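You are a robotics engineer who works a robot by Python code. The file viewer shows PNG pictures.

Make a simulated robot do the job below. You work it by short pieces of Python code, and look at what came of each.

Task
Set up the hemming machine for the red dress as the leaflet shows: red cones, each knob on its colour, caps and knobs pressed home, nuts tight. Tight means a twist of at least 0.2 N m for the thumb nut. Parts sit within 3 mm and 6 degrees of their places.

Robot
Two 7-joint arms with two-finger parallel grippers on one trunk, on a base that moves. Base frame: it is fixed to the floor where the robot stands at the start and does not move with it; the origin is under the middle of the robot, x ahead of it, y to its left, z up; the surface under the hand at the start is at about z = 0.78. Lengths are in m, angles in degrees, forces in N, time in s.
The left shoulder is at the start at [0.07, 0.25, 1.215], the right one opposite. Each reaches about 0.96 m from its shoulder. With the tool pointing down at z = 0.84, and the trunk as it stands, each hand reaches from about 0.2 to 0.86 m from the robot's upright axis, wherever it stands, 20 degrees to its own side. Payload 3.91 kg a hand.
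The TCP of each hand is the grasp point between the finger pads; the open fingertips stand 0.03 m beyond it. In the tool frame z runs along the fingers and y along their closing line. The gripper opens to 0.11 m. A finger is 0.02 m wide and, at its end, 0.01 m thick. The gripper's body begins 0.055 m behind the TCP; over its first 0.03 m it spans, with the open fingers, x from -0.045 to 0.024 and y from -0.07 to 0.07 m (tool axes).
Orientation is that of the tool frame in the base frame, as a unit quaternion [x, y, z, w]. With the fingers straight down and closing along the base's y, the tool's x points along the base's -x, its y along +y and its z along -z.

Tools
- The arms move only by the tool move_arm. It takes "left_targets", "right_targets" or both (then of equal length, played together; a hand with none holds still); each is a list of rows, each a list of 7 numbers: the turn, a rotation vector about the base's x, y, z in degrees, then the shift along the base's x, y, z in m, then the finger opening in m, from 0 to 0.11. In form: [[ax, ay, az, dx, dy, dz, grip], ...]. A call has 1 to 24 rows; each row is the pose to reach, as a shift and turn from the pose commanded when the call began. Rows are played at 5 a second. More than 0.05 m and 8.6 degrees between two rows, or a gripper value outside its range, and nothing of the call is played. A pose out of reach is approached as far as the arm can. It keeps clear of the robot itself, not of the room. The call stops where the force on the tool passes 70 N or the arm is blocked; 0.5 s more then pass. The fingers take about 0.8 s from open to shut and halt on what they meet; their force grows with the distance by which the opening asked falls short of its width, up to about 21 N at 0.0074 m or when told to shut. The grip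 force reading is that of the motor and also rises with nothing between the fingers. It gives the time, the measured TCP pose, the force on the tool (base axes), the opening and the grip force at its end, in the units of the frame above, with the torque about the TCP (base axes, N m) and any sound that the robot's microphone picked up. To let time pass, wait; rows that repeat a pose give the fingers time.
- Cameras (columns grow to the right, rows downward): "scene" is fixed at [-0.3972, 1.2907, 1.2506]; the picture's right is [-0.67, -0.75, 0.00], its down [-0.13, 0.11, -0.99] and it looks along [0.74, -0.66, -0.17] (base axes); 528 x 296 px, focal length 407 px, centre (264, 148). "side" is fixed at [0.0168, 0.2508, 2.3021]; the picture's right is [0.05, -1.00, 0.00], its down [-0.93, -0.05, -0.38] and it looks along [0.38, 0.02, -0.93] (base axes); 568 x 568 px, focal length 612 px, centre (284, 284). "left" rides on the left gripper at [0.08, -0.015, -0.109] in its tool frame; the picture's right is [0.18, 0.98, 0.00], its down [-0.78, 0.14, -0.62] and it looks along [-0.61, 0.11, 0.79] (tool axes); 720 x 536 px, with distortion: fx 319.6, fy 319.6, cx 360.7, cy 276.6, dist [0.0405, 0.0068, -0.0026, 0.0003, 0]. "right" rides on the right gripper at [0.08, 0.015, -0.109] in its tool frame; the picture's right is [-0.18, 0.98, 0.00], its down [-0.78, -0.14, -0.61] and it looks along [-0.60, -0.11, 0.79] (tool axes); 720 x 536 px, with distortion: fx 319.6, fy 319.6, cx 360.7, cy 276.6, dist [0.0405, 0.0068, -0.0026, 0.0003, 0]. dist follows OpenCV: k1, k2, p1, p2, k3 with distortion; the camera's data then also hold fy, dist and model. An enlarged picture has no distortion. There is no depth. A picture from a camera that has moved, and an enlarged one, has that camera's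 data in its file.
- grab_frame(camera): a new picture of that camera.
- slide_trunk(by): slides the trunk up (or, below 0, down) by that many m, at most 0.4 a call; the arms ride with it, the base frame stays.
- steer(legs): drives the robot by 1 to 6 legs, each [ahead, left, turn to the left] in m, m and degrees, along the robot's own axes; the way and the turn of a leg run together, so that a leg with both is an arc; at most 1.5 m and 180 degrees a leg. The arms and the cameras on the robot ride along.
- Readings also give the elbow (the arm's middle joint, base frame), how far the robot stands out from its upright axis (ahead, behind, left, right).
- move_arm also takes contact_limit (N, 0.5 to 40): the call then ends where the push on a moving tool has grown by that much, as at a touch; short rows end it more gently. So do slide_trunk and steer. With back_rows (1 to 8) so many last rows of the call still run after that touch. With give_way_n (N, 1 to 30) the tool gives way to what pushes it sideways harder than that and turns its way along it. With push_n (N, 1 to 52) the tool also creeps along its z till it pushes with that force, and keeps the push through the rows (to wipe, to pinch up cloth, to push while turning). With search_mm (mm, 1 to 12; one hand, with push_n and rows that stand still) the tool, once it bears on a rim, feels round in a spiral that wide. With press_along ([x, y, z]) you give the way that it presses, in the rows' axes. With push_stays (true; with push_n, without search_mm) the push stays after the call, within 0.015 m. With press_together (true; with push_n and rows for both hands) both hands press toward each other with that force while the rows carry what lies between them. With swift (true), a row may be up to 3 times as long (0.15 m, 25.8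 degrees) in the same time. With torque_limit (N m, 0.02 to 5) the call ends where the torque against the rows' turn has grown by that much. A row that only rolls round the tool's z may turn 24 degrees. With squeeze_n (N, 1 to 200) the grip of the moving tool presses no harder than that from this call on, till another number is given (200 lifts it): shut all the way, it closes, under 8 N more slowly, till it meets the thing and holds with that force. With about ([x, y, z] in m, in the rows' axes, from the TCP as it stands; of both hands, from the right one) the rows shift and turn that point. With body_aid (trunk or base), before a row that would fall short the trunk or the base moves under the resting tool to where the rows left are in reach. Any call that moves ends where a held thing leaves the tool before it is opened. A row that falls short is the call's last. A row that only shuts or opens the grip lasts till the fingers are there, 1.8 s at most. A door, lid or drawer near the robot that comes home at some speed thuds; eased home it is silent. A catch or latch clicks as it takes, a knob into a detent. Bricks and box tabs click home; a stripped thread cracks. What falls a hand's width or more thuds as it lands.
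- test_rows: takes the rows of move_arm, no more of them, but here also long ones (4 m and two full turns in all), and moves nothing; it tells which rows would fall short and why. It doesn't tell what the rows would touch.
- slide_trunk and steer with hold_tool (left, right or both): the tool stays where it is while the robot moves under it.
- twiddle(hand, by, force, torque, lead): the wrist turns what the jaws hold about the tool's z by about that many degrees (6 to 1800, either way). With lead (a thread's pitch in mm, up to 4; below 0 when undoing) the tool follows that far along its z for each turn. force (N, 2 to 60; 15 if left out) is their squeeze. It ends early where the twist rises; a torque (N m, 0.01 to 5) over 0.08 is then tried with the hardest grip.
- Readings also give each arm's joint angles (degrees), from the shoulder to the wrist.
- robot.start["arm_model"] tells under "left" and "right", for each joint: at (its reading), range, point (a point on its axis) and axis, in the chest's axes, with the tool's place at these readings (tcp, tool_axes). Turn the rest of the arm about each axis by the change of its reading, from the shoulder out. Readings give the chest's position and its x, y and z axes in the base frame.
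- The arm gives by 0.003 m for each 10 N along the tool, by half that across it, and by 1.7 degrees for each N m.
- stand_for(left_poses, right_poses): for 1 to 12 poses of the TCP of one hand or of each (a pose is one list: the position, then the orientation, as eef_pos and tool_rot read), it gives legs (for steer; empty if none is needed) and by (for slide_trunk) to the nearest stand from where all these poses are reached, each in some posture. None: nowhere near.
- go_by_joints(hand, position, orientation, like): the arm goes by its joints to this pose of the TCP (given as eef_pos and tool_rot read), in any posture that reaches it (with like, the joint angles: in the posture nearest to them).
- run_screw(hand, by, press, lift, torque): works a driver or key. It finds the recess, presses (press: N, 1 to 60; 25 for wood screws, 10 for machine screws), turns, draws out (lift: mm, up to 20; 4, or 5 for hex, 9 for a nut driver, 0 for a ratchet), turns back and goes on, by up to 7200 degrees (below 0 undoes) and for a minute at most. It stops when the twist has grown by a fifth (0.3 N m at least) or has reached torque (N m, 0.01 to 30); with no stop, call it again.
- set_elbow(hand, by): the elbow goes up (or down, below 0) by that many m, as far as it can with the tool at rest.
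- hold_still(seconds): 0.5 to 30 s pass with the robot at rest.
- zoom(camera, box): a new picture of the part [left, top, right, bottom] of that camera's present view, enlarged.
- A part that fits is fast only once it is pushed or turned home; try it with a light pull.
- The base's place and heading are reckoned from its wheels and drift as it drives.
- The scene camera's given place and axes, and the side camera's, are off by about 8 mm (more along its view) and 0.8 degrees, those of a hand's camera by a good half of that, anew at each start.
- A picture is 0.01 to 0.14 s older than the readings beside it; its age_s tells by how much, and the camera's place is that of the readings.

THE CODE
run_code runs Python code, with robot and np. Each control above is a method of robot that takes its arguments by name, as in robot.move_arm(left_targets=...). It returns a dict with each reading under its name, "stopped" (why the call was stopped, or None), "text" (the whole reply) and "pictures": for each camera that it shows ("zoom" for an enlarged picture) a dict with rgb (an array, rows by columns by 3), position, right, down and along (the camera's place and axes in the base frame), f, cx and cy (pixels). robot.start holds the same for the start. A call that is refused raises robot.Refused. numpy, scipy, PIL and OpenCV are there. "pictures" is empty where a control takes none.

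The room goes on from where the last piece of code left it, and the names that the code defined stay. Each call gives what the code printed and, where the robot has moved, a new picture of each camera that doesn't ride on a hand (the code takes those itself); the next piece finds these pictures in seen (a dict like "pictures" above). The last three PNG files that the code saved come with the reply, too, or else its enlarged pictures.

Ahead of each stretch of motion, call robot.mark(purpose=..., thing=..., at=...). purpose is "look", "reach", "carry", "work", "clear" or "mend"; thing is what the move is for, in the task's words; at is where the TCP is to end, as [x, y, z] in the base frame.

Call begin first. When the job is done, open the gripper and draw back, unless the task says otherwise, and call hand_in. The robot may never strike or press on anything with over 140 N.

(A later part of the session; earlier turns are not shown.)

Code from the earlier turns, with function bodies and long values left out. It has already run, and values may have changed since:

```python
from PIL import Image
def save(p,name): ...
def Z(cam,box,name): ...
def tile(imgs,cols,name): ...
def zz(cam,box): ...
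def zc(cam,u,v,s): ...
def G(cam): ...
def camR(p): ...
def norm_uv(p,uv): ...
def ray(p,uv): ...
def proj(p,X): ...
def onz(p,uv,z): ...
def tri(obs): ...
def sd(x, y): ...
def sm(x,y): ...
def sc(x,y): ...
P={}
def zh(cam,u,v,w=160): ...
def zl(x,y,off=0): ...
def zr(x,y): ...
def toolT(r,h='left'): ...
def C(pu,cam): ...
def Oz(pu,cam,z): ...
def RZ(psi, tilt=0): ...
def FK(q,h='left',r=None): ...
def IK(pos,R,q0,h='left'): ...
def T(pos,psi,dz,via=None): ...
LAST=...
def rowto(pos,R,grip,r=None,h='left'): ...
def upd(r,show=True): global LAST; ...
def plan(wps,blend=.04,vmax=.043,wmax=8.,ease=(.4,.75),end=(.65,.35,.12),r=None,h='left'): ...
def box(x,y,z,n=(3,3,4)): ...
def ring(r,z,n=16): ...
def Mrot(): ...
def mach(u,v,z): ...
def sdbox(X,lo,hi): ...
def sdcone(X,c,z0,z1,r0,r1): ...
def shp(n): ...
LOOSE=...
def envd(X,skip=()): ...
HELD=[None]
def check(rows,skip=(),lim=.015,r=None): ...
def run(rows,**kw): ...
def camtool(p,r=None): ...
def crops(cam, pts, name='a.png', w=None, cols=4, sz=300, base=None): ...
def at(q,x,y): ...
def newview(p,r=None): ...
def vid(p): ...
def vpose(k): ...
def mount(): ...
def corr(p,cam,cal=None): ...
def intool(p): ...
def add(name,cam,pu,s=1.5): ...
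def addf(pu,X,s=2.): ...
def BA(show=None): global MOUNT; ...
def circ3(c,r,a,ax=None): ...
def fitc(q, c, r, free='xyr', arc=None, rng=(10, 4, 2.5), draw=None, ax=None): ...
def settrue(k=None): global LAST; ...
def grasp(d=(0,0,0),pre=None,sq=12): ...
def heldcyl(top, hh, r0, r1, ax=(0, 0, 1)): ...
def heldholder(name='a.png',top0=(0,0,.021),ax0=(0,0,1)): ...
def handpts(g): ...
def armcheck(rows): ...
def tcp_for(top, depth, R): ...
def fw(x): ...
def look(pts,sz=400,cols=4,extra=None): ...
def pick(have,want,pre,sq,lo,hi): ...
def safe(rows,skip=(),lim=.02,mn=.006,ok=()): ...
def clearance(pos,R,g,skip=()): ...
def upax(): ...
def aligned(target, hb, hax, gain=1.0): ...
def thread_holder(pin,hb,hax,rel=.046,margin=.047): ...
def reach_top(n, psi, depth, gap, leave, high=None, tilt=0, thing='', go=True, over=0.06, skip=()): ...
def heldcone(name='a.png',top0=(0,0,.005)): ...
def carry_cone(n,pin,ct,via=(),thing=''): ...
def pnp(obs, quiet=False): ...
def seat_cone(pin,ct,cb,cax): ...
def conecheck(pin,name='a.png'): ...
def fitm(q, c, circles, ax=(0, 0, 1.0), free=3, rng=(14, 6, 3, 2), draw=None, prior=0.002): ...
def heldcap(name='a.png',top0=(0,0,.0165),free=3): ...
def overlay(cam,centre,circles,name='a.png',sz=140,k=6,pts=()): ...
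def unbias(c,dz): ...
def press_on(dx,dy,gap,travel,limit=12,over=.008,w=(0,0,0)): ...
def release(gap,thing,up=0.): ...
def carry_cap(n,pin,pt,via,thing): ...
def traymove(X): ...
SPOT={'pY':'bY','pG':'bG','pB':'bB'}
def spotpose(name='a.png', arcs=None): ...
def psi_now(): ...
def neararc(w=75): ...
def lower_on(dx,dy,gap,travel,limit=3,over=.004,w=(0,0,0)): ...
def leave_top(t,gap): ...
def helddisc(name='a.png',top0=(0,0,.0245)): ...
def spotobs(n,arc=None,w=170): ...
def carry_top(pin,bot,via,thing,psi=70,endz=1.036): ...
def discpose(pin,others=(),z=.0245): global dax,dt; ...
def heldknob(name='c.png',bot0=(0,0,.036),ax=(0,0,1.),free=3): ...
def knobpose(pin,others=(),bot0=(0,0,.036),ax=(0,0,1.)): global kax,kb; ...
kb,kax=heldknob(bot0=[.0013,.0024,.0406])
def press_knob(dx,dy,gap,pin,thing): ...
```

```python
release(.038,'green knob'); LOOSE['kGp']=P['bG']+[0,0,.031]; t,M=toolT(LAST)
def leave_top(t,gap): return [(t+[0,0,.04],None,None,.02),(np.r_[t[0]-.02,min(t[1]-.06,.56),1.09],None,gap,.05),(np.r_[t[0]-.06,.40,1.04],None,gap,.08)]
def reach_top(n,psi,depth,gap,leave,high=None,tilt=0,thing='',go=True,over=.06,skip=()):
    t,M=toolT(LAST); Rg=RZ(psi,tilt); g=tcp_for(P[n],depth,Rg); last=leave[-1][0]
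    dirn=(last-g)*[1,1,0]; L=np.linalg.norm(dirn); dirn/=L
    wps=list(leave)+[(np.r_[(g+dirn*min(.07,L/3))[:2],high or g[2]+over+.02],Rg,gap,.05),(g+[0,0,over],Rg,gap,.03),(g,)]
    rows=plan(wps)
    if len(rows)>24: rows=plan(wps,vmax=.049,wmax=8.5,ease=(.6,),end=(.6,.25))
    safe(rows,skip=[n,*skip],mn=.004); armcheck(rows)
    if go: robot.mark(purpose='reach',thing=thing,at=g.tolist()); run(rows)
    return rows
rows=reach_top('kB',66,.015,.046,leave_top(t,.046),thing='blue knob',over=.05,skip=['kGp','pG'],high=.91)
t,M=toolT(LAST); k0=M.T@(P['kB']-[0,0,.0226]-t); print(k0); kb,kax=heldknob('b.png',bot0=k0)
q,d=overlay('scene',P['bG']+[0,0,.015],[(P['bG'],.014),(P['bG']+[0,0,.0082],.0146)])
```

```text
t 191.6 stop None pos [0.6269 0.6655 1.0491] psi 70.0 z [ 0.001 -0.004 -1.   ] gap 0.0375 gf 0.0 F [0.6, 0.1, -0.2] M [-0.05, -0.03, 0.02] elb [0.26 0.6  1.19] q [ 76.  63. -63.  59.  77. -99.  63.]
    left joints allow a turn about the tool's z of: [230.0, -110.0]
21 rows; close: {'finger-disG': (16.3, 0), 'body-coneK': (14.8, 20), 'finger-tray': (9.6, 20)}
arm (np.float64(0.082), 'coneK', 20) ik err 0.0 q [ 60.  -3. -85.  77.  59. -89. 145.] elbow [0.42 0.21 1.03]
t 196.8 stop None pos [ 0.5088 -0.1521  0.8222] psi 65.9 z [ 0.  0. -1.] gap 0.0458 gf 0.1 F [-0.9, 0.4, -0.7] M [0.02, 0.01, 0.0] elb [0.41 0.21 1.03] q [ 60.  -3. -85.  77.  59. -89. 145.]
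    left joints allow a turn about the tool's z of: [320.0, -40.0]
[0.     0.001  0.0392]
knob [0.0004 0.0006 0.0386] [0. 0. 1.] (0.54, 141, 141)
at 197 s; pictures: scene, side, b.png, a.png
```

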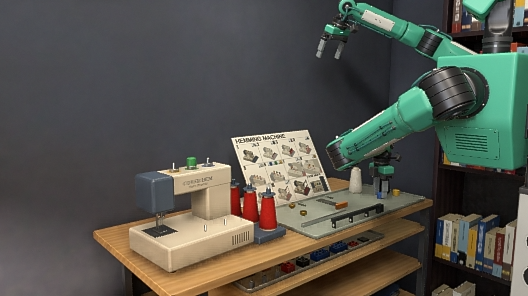

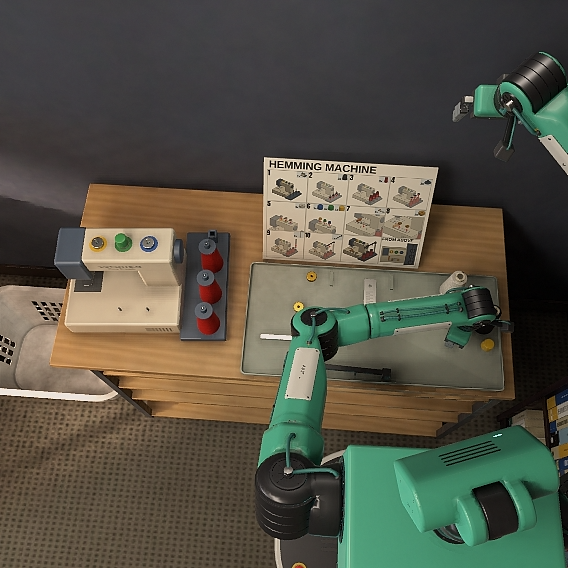

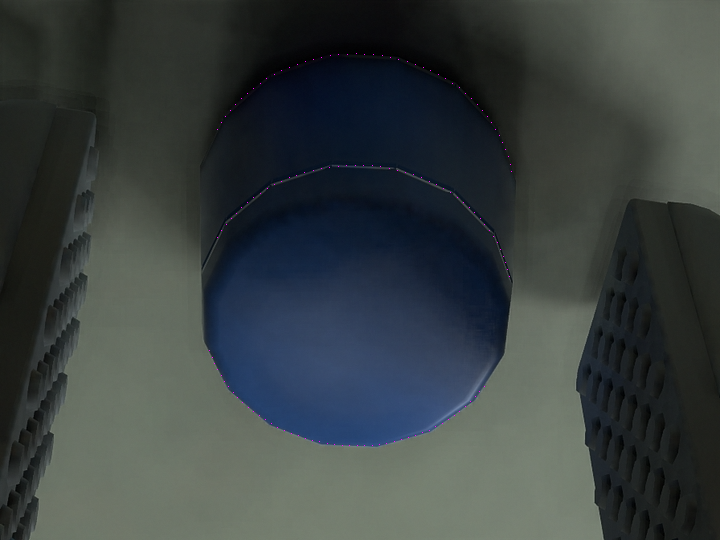

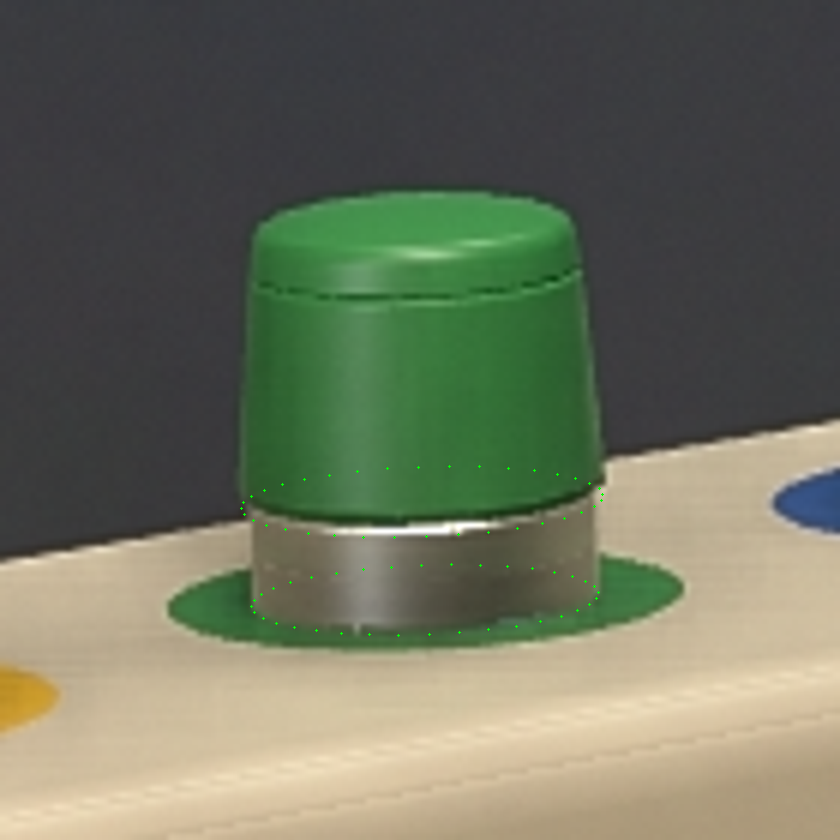

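```python
pick(kb,[0,0,.0358],.038,200,.024,.032); LOOSE.pop('kB'); HELD[0]=np.vstack([ring(.0146,.037),ring(.013,.015)])
carry_top('pB',.0375,[(np.array([.51,.02,.95]),None,None,.12)],'blue knob',endz=1.049)
knobpose('pB',[],(0,0,.037))
```

```text
t 197.7 stop None pos [ 0.5069 -0.1515  0.8172] psi 66.1 z [-0.002  0.003 -1.   ] gap 0.0281 gf 21.0 F [-0.5, 0.1, 0.3] M [0.04, 0.01, 0.01] elb [0.42 0.21 1.03] q [ 60.  -3. -85.  77.  59. -89. 145.]
    left joints allow a turn about the tool's z of: [320.0, -40.0]
20 rows; close: {'finger-tray': (13.2, 0), 'body-coneK': (15.2, 0), 'held-tray': (6.3, 0), 'held-pB': (14.4, 19), 'finger-pB': (19.0, 19)}
arm (np.float64(0.105), 'coneK', 0) ik err 0.0 q [  77.   63.  -62.   68.   78. -103.   72.] elbow [0.26 0.6  1.19]
t 202.8 stop None pos [0.6314 0.6013 1.0749] psi 69.8 z [ 0.003 -0.    -1.   ] gap 0.0281 gf 21.2 F [0.0, 0.0, 0.4] M [0.02, -0.01, 0.04] elb [0.26 0.6  1.19] q [  74.   63.  -58.   69.   77. -103.   72.]
    left joints allow a turn about the tool's z of: [240.0, -100.0]
knob [ 0.0003 -0.      0.0348] [-0.003  -0.0154  0.9999] (0.75, 130, 141)
bB [ 0.72 -0.71  0.  ] r 21.05 0.16 54
pnp [0.01 0.02 0.  ] [-0.5  1.5 -1.8] res mm [0.04 0.04 0.04 0.04]
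bottom - tip [ 0.4633 -1.6241 10.6992] [ 0.0193 -0.0026 -0.9998]
at 203 s; pictures: scene, side, c.png, a.png
```

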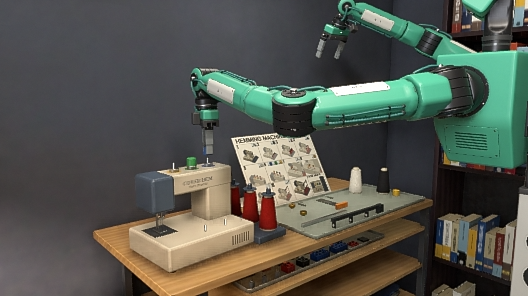

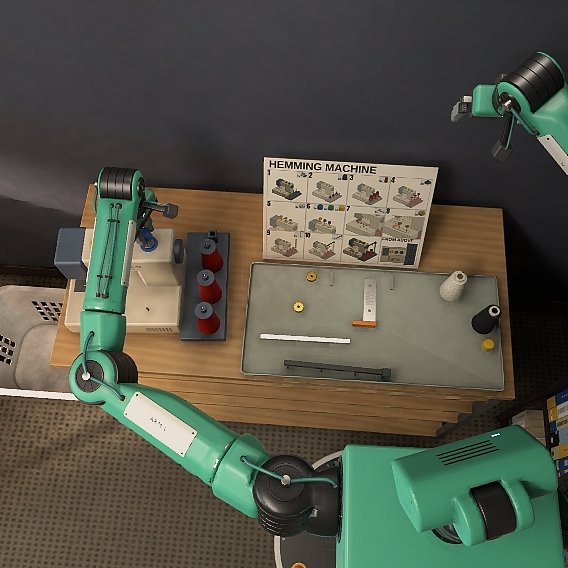

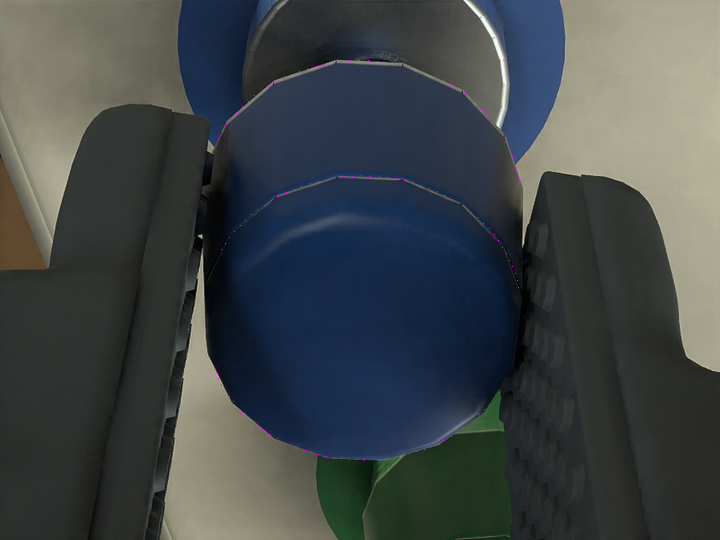

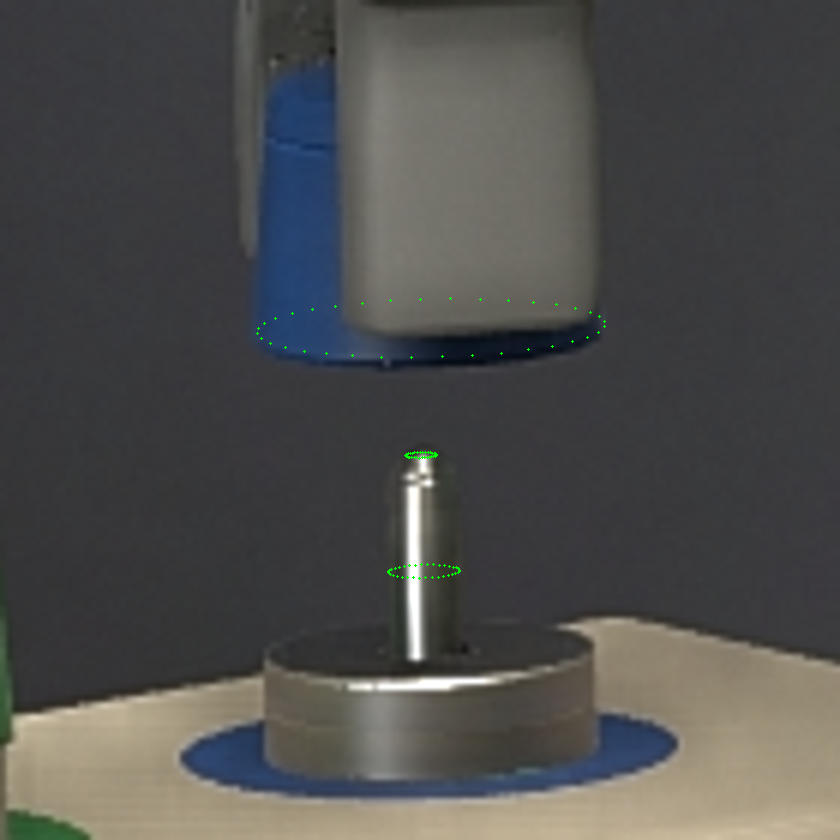

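```python
run([[0,0,0,-.0004,.0009,-.003,0],[0,0,0,-.0006,.0013,-.006,0],[0,0,0,-.0006,.0013,-.007,0]])
knobpose('pB',[],kb)
```

```text
t 203.7 stop None pos [0.63   0.6045 1.0678] psi 69.8 z [ 0.003 -0.    -1.   ] gap 0.0281 gf 21.2 F [-1.0, 0.1, 0.2] M [0.02, 0.01, 0.0] elb [0.27 0.6  1.18] q [  74.   63.  -58.   69.   77. -102.   72.]
    left joints allow a turn about the tool's z of: [240.0, -100.0]
knob [ 0.0001 -0.0001  0.0352] [-0.0053 -0.0186  0.9998] (0.83, 132, 141)
bB [-1.25  0.69  0.  ] r 20.95 0.21 54
pnp [-0.02 -0.02 -0.  ] [ 1.3 -0.2 -1.1] res mm [0.02 0.03 0.02 0.02]
bottom - tip [ 1.0929 -0.3656  3.8127] [ 0.0226 -0.0018 -0.9997]
at 204 s; pictures: scene, side, c.png, a.png
```

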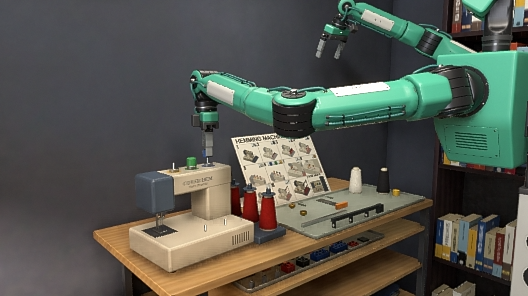

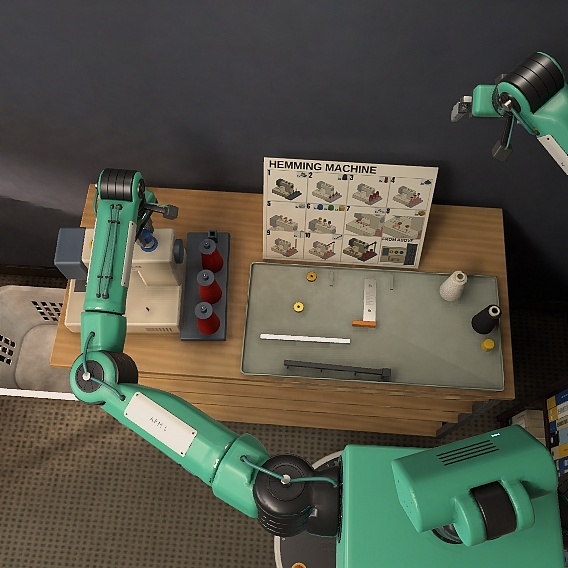

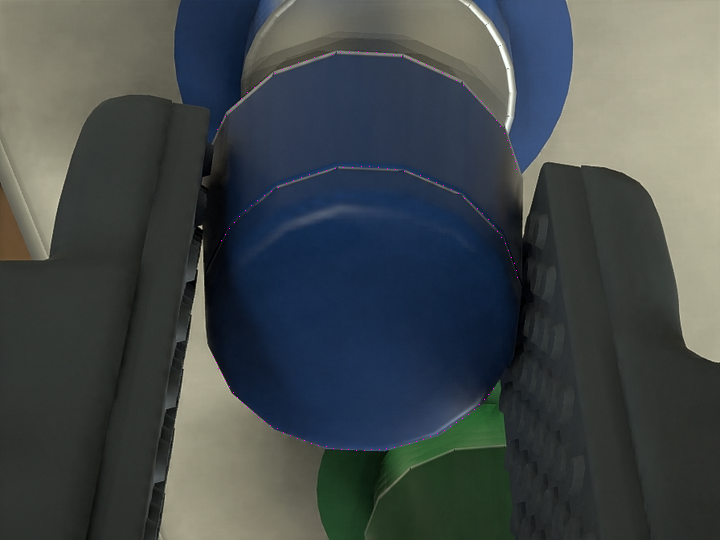

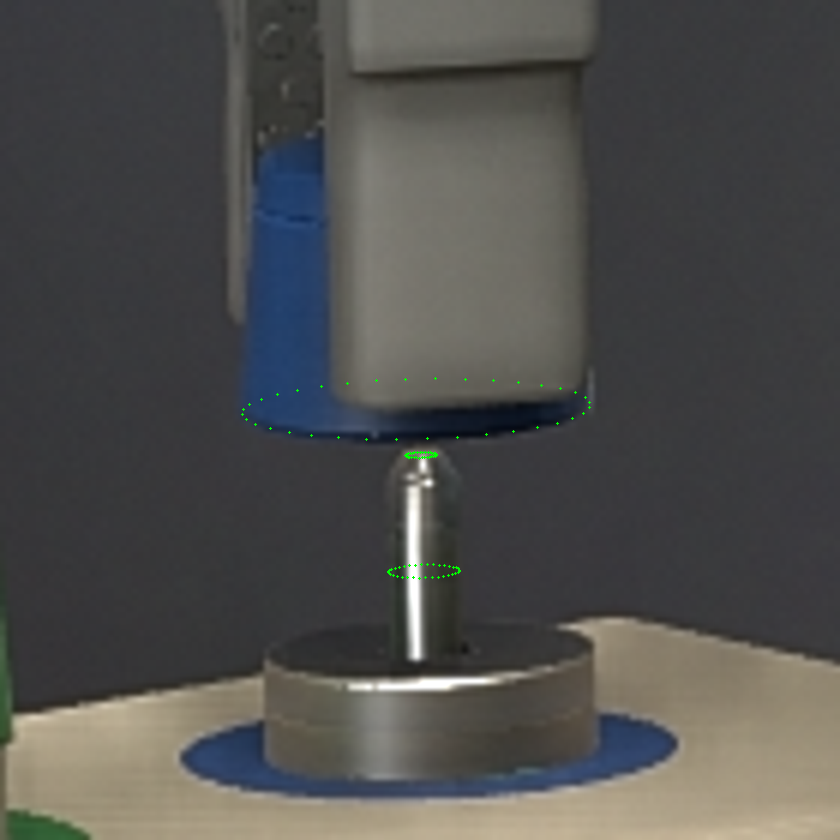

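```python
print(press_knob(-.0009,.0003,.0036,'pB','blue knob'))
for psi in(-20,-10,0,10,20,30):
    for tl in(-12,-16,-20):
        R=RZ(psi,tl); g=tcp_for(P['kY'],.014,R); c=clearance(g,R,.040,['kY'])
        print(psi,tl,'%.1f'%(c[0]*1000),c[1],end=' | ')
    print()
```

```text
t 205.0 stop None pos [0.6308 0.6047 1.0586] psi 69.8 z [ 0.002 -0.003 -1.   ] gap 0.0281 gf 21.5 F [-0.3, -0.4, 0.0] M [-0.04, 0.03, -0.01] elb [0.26 0.6  1.18] q [  72.   63.  -58.   69.   77. -101.   72.]
    left joints allow a turn about the tool's z of: [240.0, -100.0]
t 206.7 stop stopped in row 6 (left hand): the force on the tool changed by as much as was asked; the commanded pose now lies on the row's line, as far along as the tool got pos [0.6308 0.6049 1.0484] psi 70.1 z [ 0.002 -0.006 -1.   ] gap 0.0281 gf 20.8 F [0.4, -1.8, 2.8] M [-0.11, 0.09, 0.04] elb [0.26 0.6  1.18] q [  71.   63.  -58.   69.   77. -101.   72.]
    left joints allow a turn about the tool's z of: [240.0, -100.0] | heard: snap | stopped in row 6 (left hand): the force on the tool changed by as much as was asked; the commanded pose now lies on the row's line, as far along as the tool got
True
-20 -12 0.2 finger-rimR | -20 -16 0.9 finger-rimR | -20 -20 1.3 finger-rimR | 
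-10 -12 -0.1 finger-rimR | -10 -16 -0.1 finger-rimR | -10 -20 -0.1 finger-rimR | 
0 -12 -0.5 finger-rimR | 0 -16 -0.5 finger-rimR | 0 -20 -0.5 finger-rimR | 
10 -12 -1.8 finger-rimR | 10 -16 -1.7 finger-rimR | 10 -20 -1.7 finger-rimR | 
20 -12 -2.1 finger-rimR | 20 -16 -2.0 finger-rimR | 20 -20 -1.9 finger-rimR | 
30 -12 -1.4 finger-rimR | 30 -16 -1.3 finger-rimR | 30 -20 -1.2 finger-rimR |
at 207 s; pictures: scene, side, a.png
```

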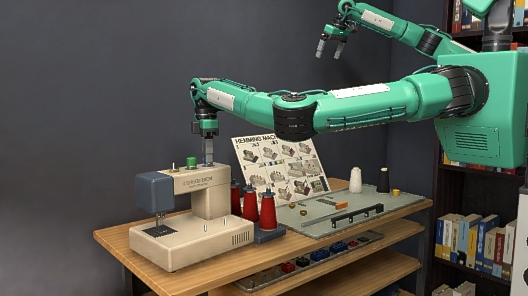

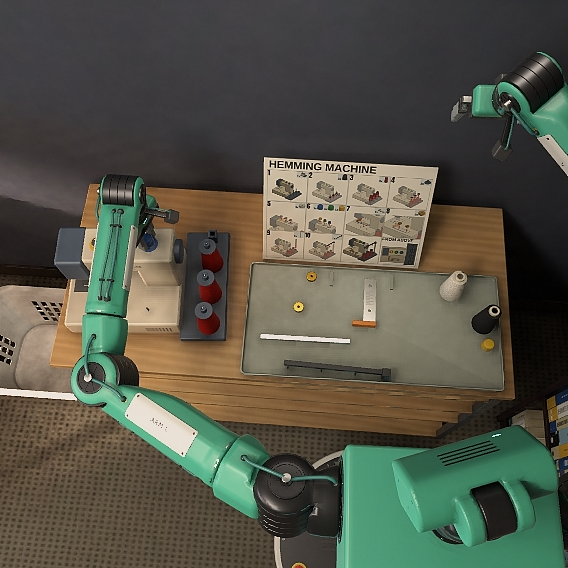

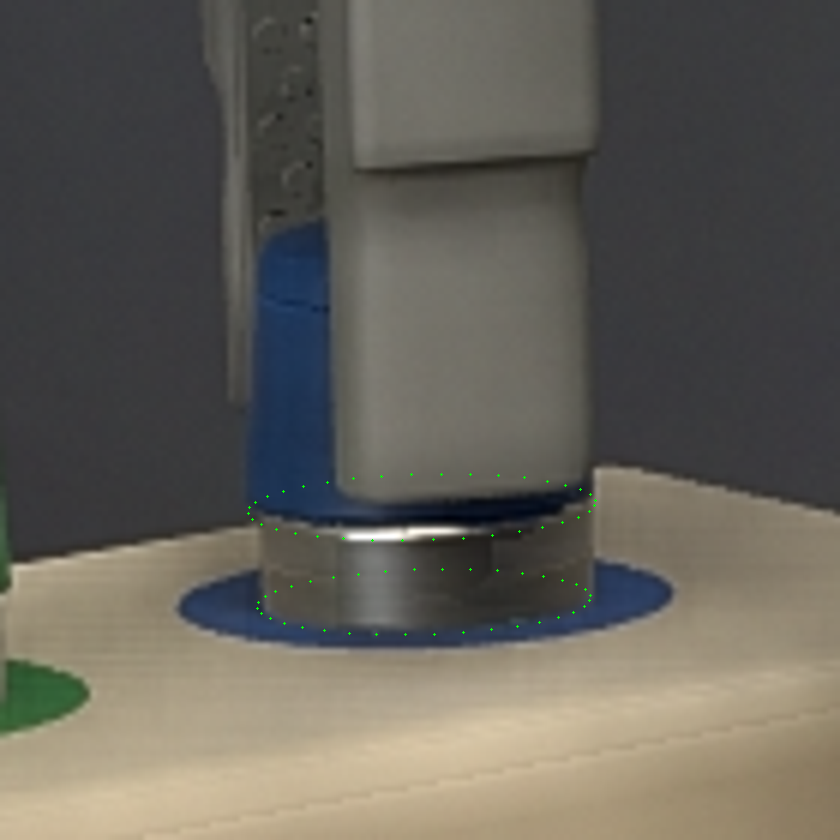

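```python
for psi in(-20,-10,0,10,20):
    for tl in(-12,-15,-18):
        R=RZ(psi,tl); g=tcp_for(P['kY'],.014,R); c=clearance(g,R,.040,['kY','rimR'])
        print(psi,tl,'%.1f'%(c[0]*1000),c[1],end=' | ')
    print()
release(.038,'blue knob'); LOOSE['kBp']=P['bB']+[0,0,.031]; t,M=toolT(LAST)
rows=reach_top('kY',5,.003,.042,leave_top(t,.042),thing='yellow knob',over=.09,skip=['kBp','pB'],high=.96,tilt=-15,go=False)
print(robot.test_rows(left_targets=rows.tolist())['text'])
```

```text
-20 -12 5.5 body-coneK | -20 -15 10.1 body-coneK | -20 -18 14.5 finger-coneK | 
-10 -12 7.9 body-coneK | -10 -15 12.8 body-coneK | -10 -18 17.7 body-coneK | 
0 -12 10.0 body-coneK | 0 -15 14.9 body-coneK | 0 -18 19.8 body-coneK | 
10 -12 10.4 body-coneK | 10 -15 15.3 body-coneK | 10 -18 20.1 body-coneK | 
20 -12 9.1 body-coneK | 20 -15 13.9 body-coneK | 20 -18 18.8 body-coneK | 
t 207.6 stop None pos [0.6301 0.605  1.0471] psi 70.2 z [-0.001 -0.006 -1.   ] gap 0.0381 gf 0.1 F [0.2, 0.9, 0.0] M [-0.02, 0.01, 0.03] elb [0.26 0.6  1.18] q [  71.   63.  -58.   69.   77. -101.   72.]
    left joints allow a turn about the tool's z of: [240.0, -100.0]
22 rows; close: {'finger-disB': (14.5, 0), 'finger-rimR': (6.5, 21), 'body-coneK': (16.3, 21), 'finger-tray': (19.0, 21)}
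arm (np.float64(0.102), 'coneK', 21) ik err 0.0 q [ 63. -15. -94.  73.  49. -87.  96.] elbow [0.41 0.12 1.06]
every row is in reach
at 208 s; pictures: scene, side
```

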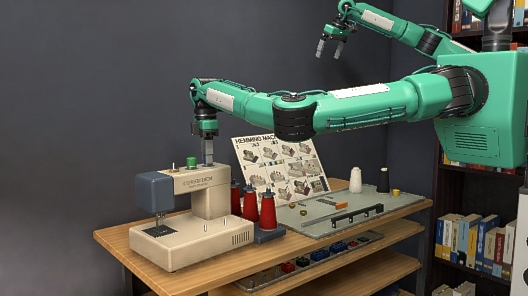

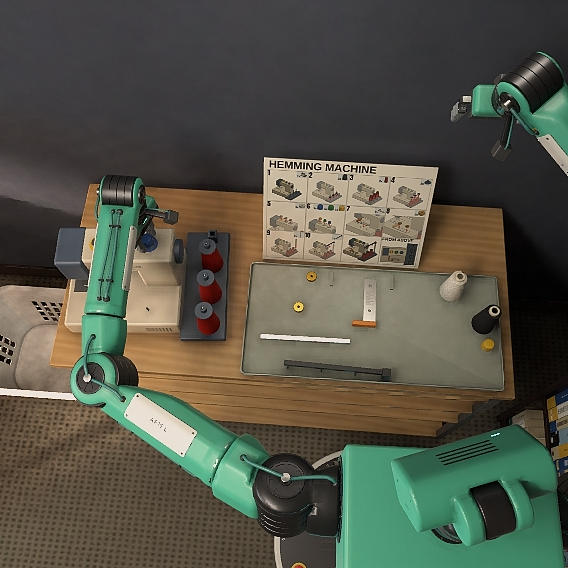

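```python
robot.mark(purpose='reach',thing='yellow knob',at=tcp_for(P['kY'],.014,RZ(5,-15)).tolist())
run(rows)
t,M=toolT(LAST); k0=M.T@(P['kY']-[0,0,.0226]-t); print(k0); kb,kax=heldknob('b.png',bot0=k0,ax=upax()); print(t+M@kb)
p=zh('left',310,170,220); save(p,'a.png'); RIMQ=intool(p)
q,d=overlay('scene',P['bB']+[0,0,.015],[(P['bB'],.014),(P['bB']+[0,0,.0082],.0146)],'c.png')
```

```text
t 213.1 stop None pos [ 0.48   -0.2366  0.8358] psi 4.7 z [ 0.259  0.023 -0.966] gap 0.042 gf 0.0 F [-0.1, -0.2, -0.1] M [-0.01, 0.02, -0.02] elb [0.41 0.13 1.05] q [ 63. -15. -94.  74.  49. -87.  96.]
    left joints allow a turn about the tool's z of: [280.0, -90.0]
[ 0.0055 -0.0027  0.0532]
knob [ 0.0056 -0.0032  0.0518] [ 0.2599 -0.0011  0.9656] (0.96, 132, 141)
[ 0.4883 -0.2391  0.7843]
at 213 s; pictures: scene, side, b.png, a.png, c.png
```

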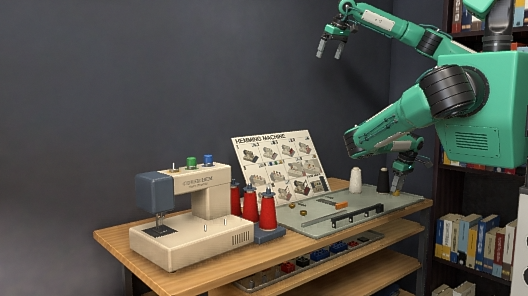

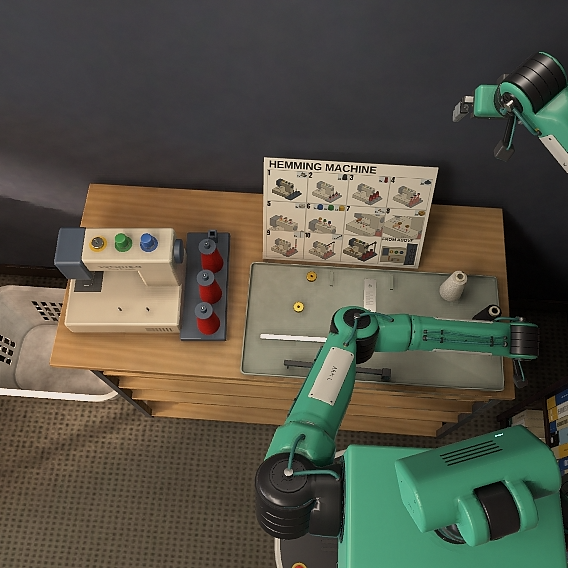

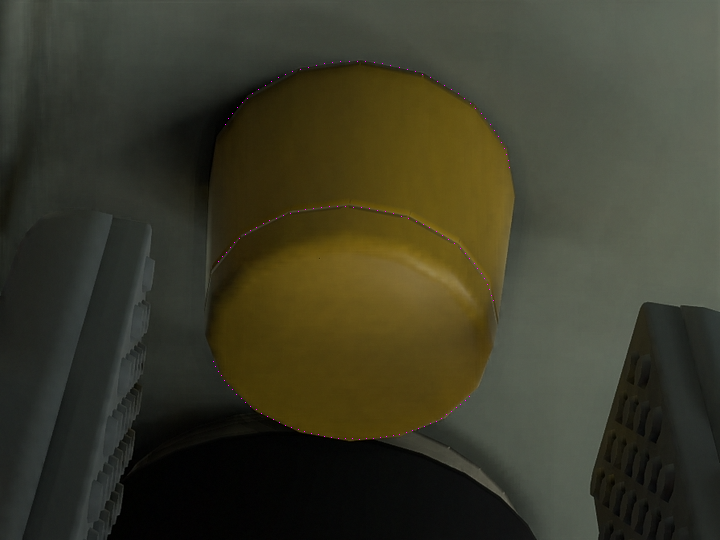

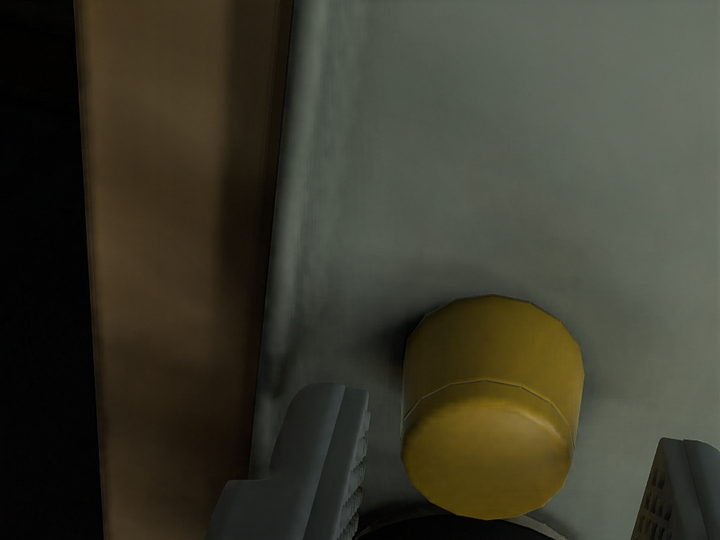

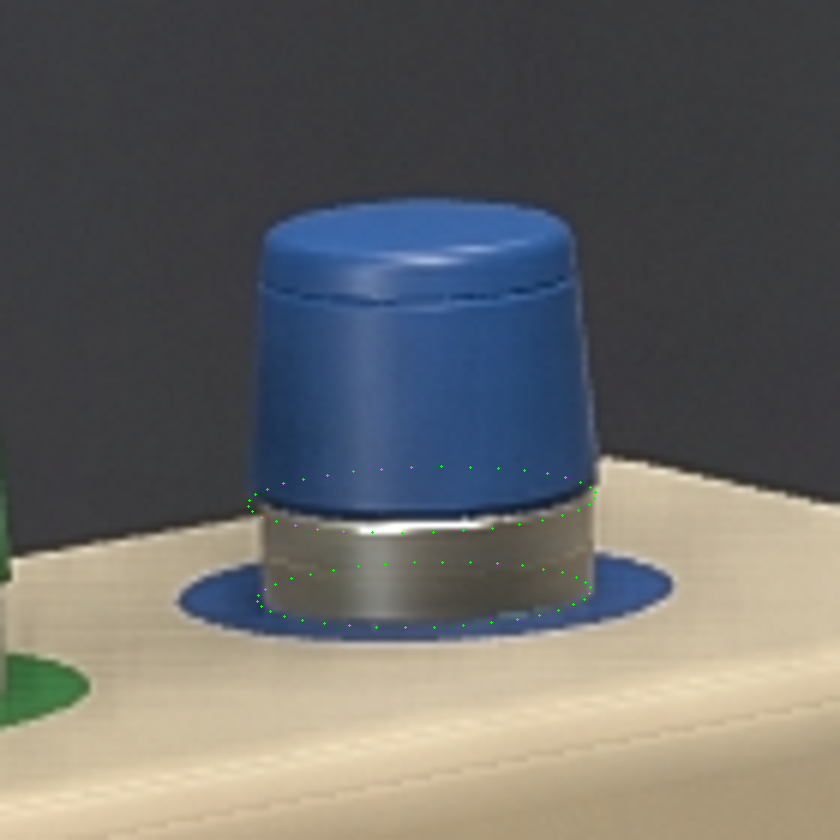

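```python
q=dict(RIMQ); q['position']=t+M@RIMQ['position']
for k_ in('right','down','along'): q[k_]=M@RIMQ[k_]
kc=t+M@kb
for uv in[(293,0),(262,340),(250,470),(330,0),(290,340)]: print(uv,(onz(q,uv,kc[2]+.0095)-kc)*1000)
want=np.array([0,0,.03])+kax*.0075
d=M@(kb-want); print(d*1000)
lat=np.r_[d[:2],0]
r=run([[0,0,0,*(lat*.7),.039],[0,0,0,*(lat+[0,0,d[2]*.2]),.0345],[0,0,0,*(lat+[0,0,d[2]*.45]),.0345],[0,0,0,*(lat+[0,0,d[2]*.75]),.0345],[0,0,0,*d,.0345]],contact_limit=3)
kb,kax=heldknob('b.png',bot0=want,ax=upax()); print(want)
p=zh('left',310,200,160); save(p,'a.png')
```

```text
(293, 0) [-53.1034 -35.1781   9.5   ]
(262, 340) [ -3.6084 -35.7887   9.5   ]
(250, 470) [ 24.9899 -36.1658   9.5   ]
(330, 0) [-54.2286 -31.1318   9.5   ]
(290, 340) [ -4.7987 -31.7345   9.5   ]
[  0.5079  -3.1568 -15.0473]
t 214.5 stop None pos [ 0.4806 -0.2423  0.8151] psi 4.8 z [ 0.259  0.025 -0.966] gap 0.0341 gf 0.1 F [-0.7, -0.1, -0.1] M [-0.02, 0.01, 0.01] elb [0.4  0.12 1.05] q [ 62. -16. -95.  70.  48. -86.  95.]
    left joints allow a turn about the tool's z of: [270.0, -90.0]
knob [0.0016 0.0017 0.0338] [ 0.26   -0.0031  0.9656] (0.98, 125, 141)
[ 0.0019 -0.      0.0372]
at 215 s; pictures: scene, side, b.png, a.png
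```

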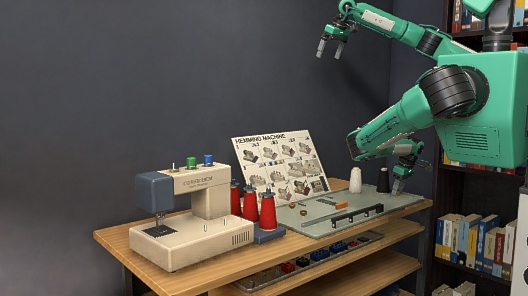

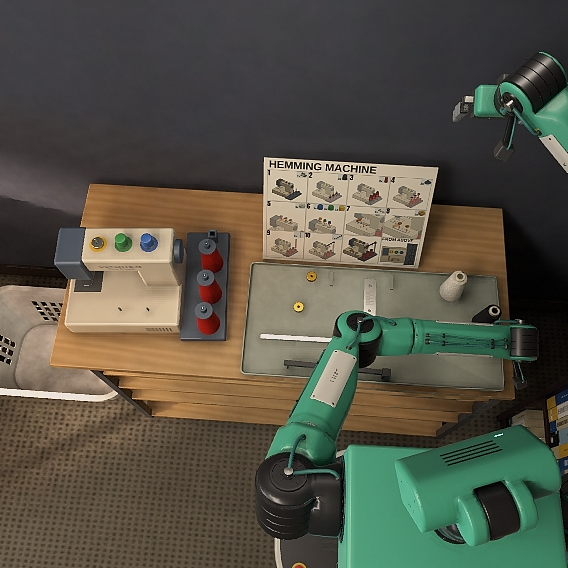

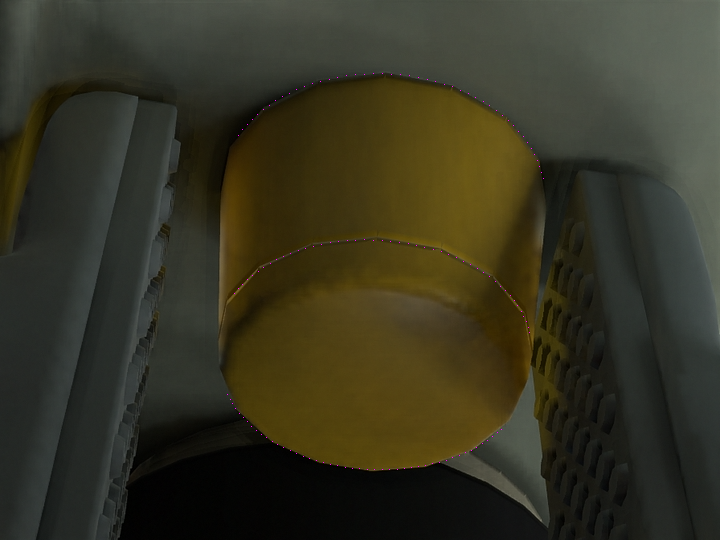

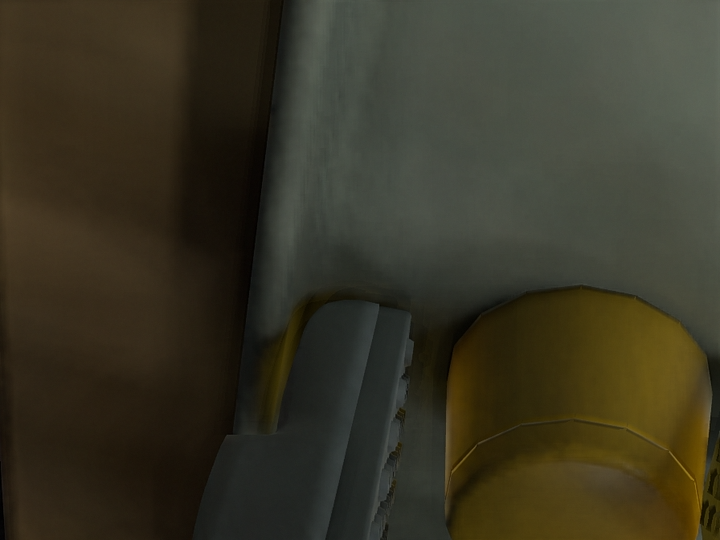

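```python
t,M=toolT(LAST); d=M@np.array([0,.0013,0])+[0,0,.0012]
r=grasp(d,.031,200); assert .024<r['left_finger_gap']<.032
LOOSE.pop('kY'); kb,kax=heldknob('b.png',bot0=[.0018,0,.035],ax=upax())
HELD[0]=heldcyl(kb-kax*.022,.022,.0146,.013,kax)
t,M=toolT(LAST); Rp=RZ(15,-15); tgt=P['pY']+[0,0,.009]-Rp.apply(kb)
wps=[(t+[-.003,.003,.11],None,None,.05),(np.array([.49,-.05,.97]),None,None,.12),(np.r_[tgt[0]-.04,.48,tgt[2]+.03],Rp,None,.06),(tgt+[0,-.005,.026],None,None,.02),(tgt,)]
rows=plan(wps,vmax=.0495,ease=(.6,),end=(.6,.25)); print(len(rows)); check(rows,lim=.02); armcheck(rows)
```

```text
t 215.0 stop None pos [ 0.4802 -0.2415  0.8191] psi 4.8 z [ 0.257  0.025 -0.966] gap 0.0278 gf 20.8 F [-0.5, 0.3, 0.3] M [0.03, 0.01, 0.0] elb [0.4  0.12 1.05] q [ 62. -16. -95.  71.  48. -86.  95.]
    left joints allow a turn about the tool's z of: [270.0, -90.0]
knob [0.0012 0.     0.034 ] [ 0.2581 -0.0032  0.9661] (0.79, 133, 141)
24
24 rows; close: {'finger-rimR': (3.1, 0), 'finger-tray': (13.8, 0), 'body-coneK': (17.0, 0), 'held-coneK': (17.1, 0), 'held-rimR': (13.1, 0), 'held-tray': (12.3, 0), 'held-pY': (14.7, 23), 'finger-pY': (17.1, 23)}
arm (np.float64(0.117), 'coneK', 0) ik err 0.0 q [ 77.  72. -66.  63.  80. -83.   4.] elbow [0.21 0.62 1.21]
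at 215 s; pictures: scene, side, b.png
```

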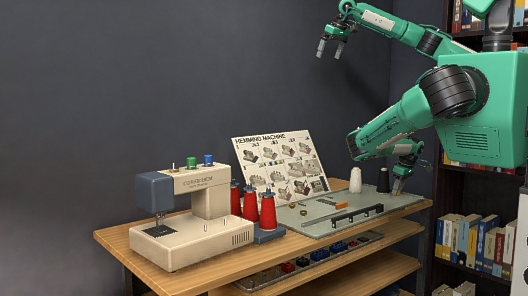

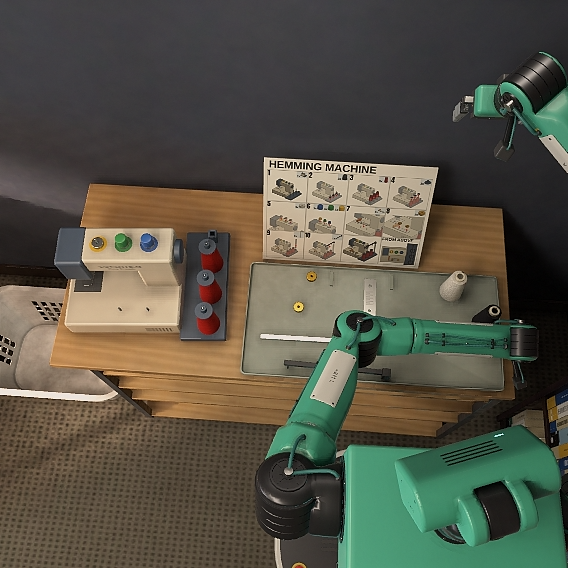

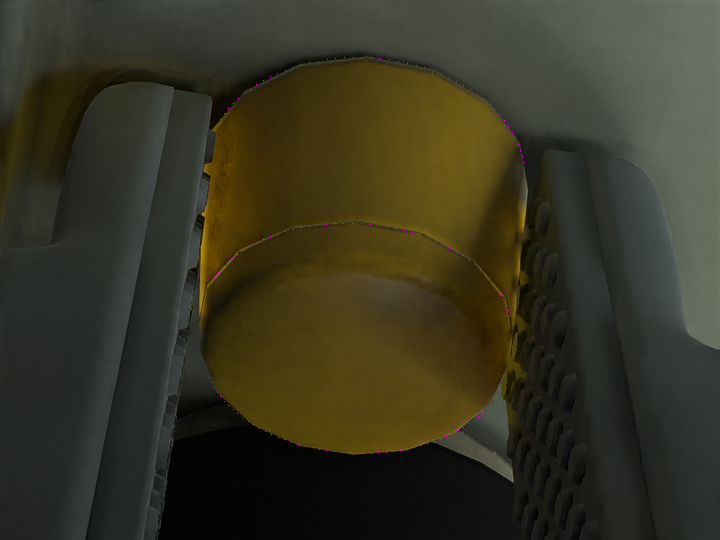

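```python
robot.mark(purpose='carry',thing='yellow knob',at=(tgt-[0,0,.027]).tolist())
run(rows)
save(G('left'),'b.png')
knobpose('pY',[],kb,kax)
```

```text
t 220.9 stop None pos [0.6176 0.7213 1.069 ] psi 15.2 z [ 0.251  0.065 -0.966] gap 0.0278 gf 21.2 F [0.1, -0.6, -0.3] M [0.01, -0.01, -0.03] elb [0.21 0.62 1.2 ] q [ 77.  72. -66.  64.  80. -83.   5.]
    left joints allow a turn about the tool's z of: [170.0, -160.0]
knob [0.0009 0.0001 0.0344] [ 0.2505 -0.0012  0.9681] (0.68, 132, 141)
bY [2.   0.07 0.  ] r 21.10 0.24 54
pnp [0.   0.03 0.  ] [-0.5  0.5 -2. ] res mm [0.02 0.01 0.02 0.03]
bottom - tip [-0.0535 -0.0383  5.9066] [ 0.0101 -0.0021 -0.9999]
at 221 s; pictures: scene, side, b.png, c.png, a.png
```

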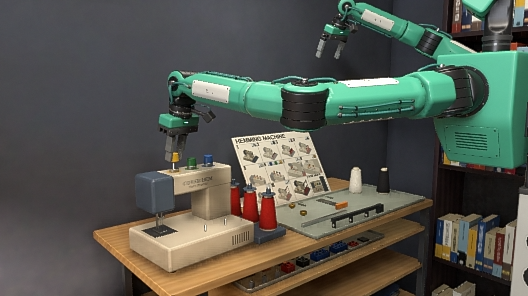

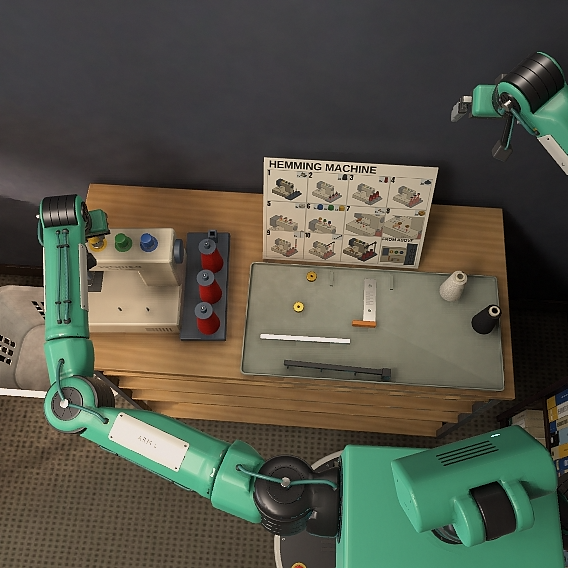

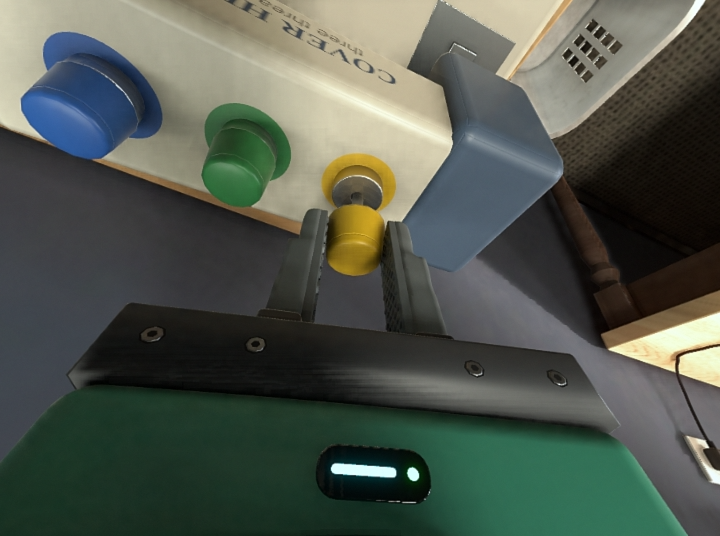

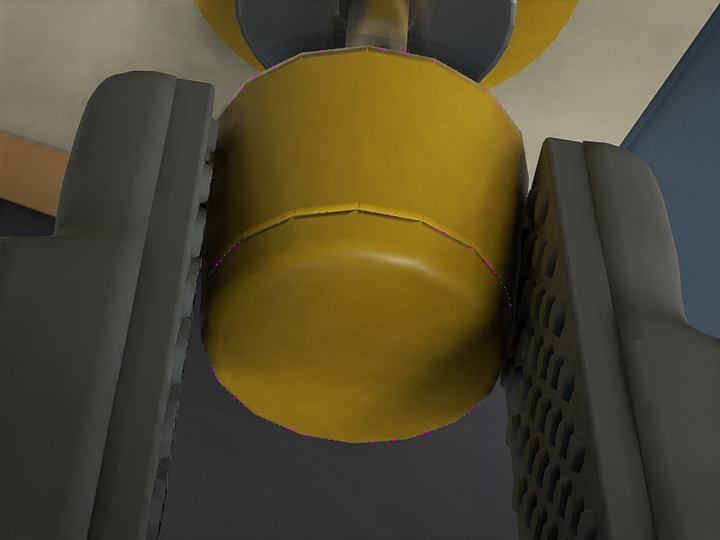

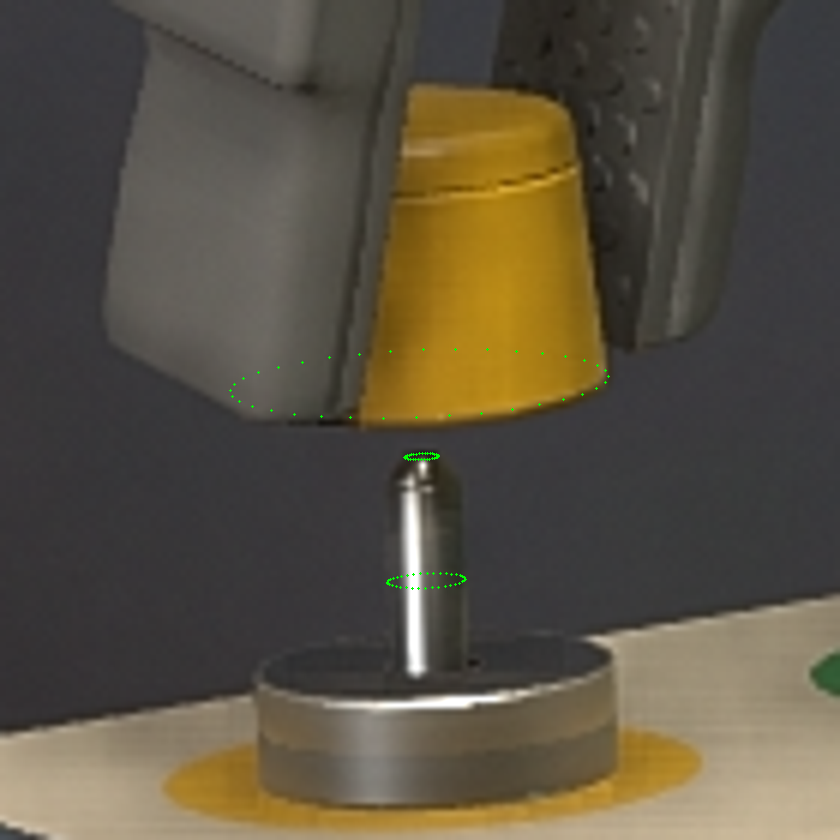

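```python
print(press_knob(-.0003,0,.0053,'pY','yellow knob'))
save(G('left'),'b.png')
```

```text
t 222.2 stop None pos [0.6171 0.7218 1.0577] psi 15.1 z [ 0.252  0.064 -0.966] gap 0.0278 gf 21.0 F [-1.3, -0.3, 0.4] M [-0.03, 0.05, 0.03] elb [0.21 0.63 1.21] q [ 76.  72. -66.  64.  80. -82.   6.]
    left joints allow a turn about the tool's z of: [170.0, -160.0]
t 223.9 stop stopped in row 6 (left hand): the force on the tool changed by as much as was asked; the commanded pose now lies on the row's line, as far along as the tool got pos [0.6182 0.7209 1.0463] psi 14.9 z [ 0.257  0.066 -0.964] gap 0.0278 gf 20.6 F [-4.6, -2.7, 2.1] M [-0.03, 0.12, -0.02] elb [0.21 0.63 1.2 ] q [ 74.  72. -66.  64.  81. -80.   5.]
    left joints allow a turn about the tool's z of: [170.0, -160.0] | heard: snap | stopped in row 6 (left hand): the force on the tool changed by as much as was asked; the commanded pose now lies on the row's line, as far along as the tool got
True
at 224 s; pictures: scene, side, a.png, b.png
```

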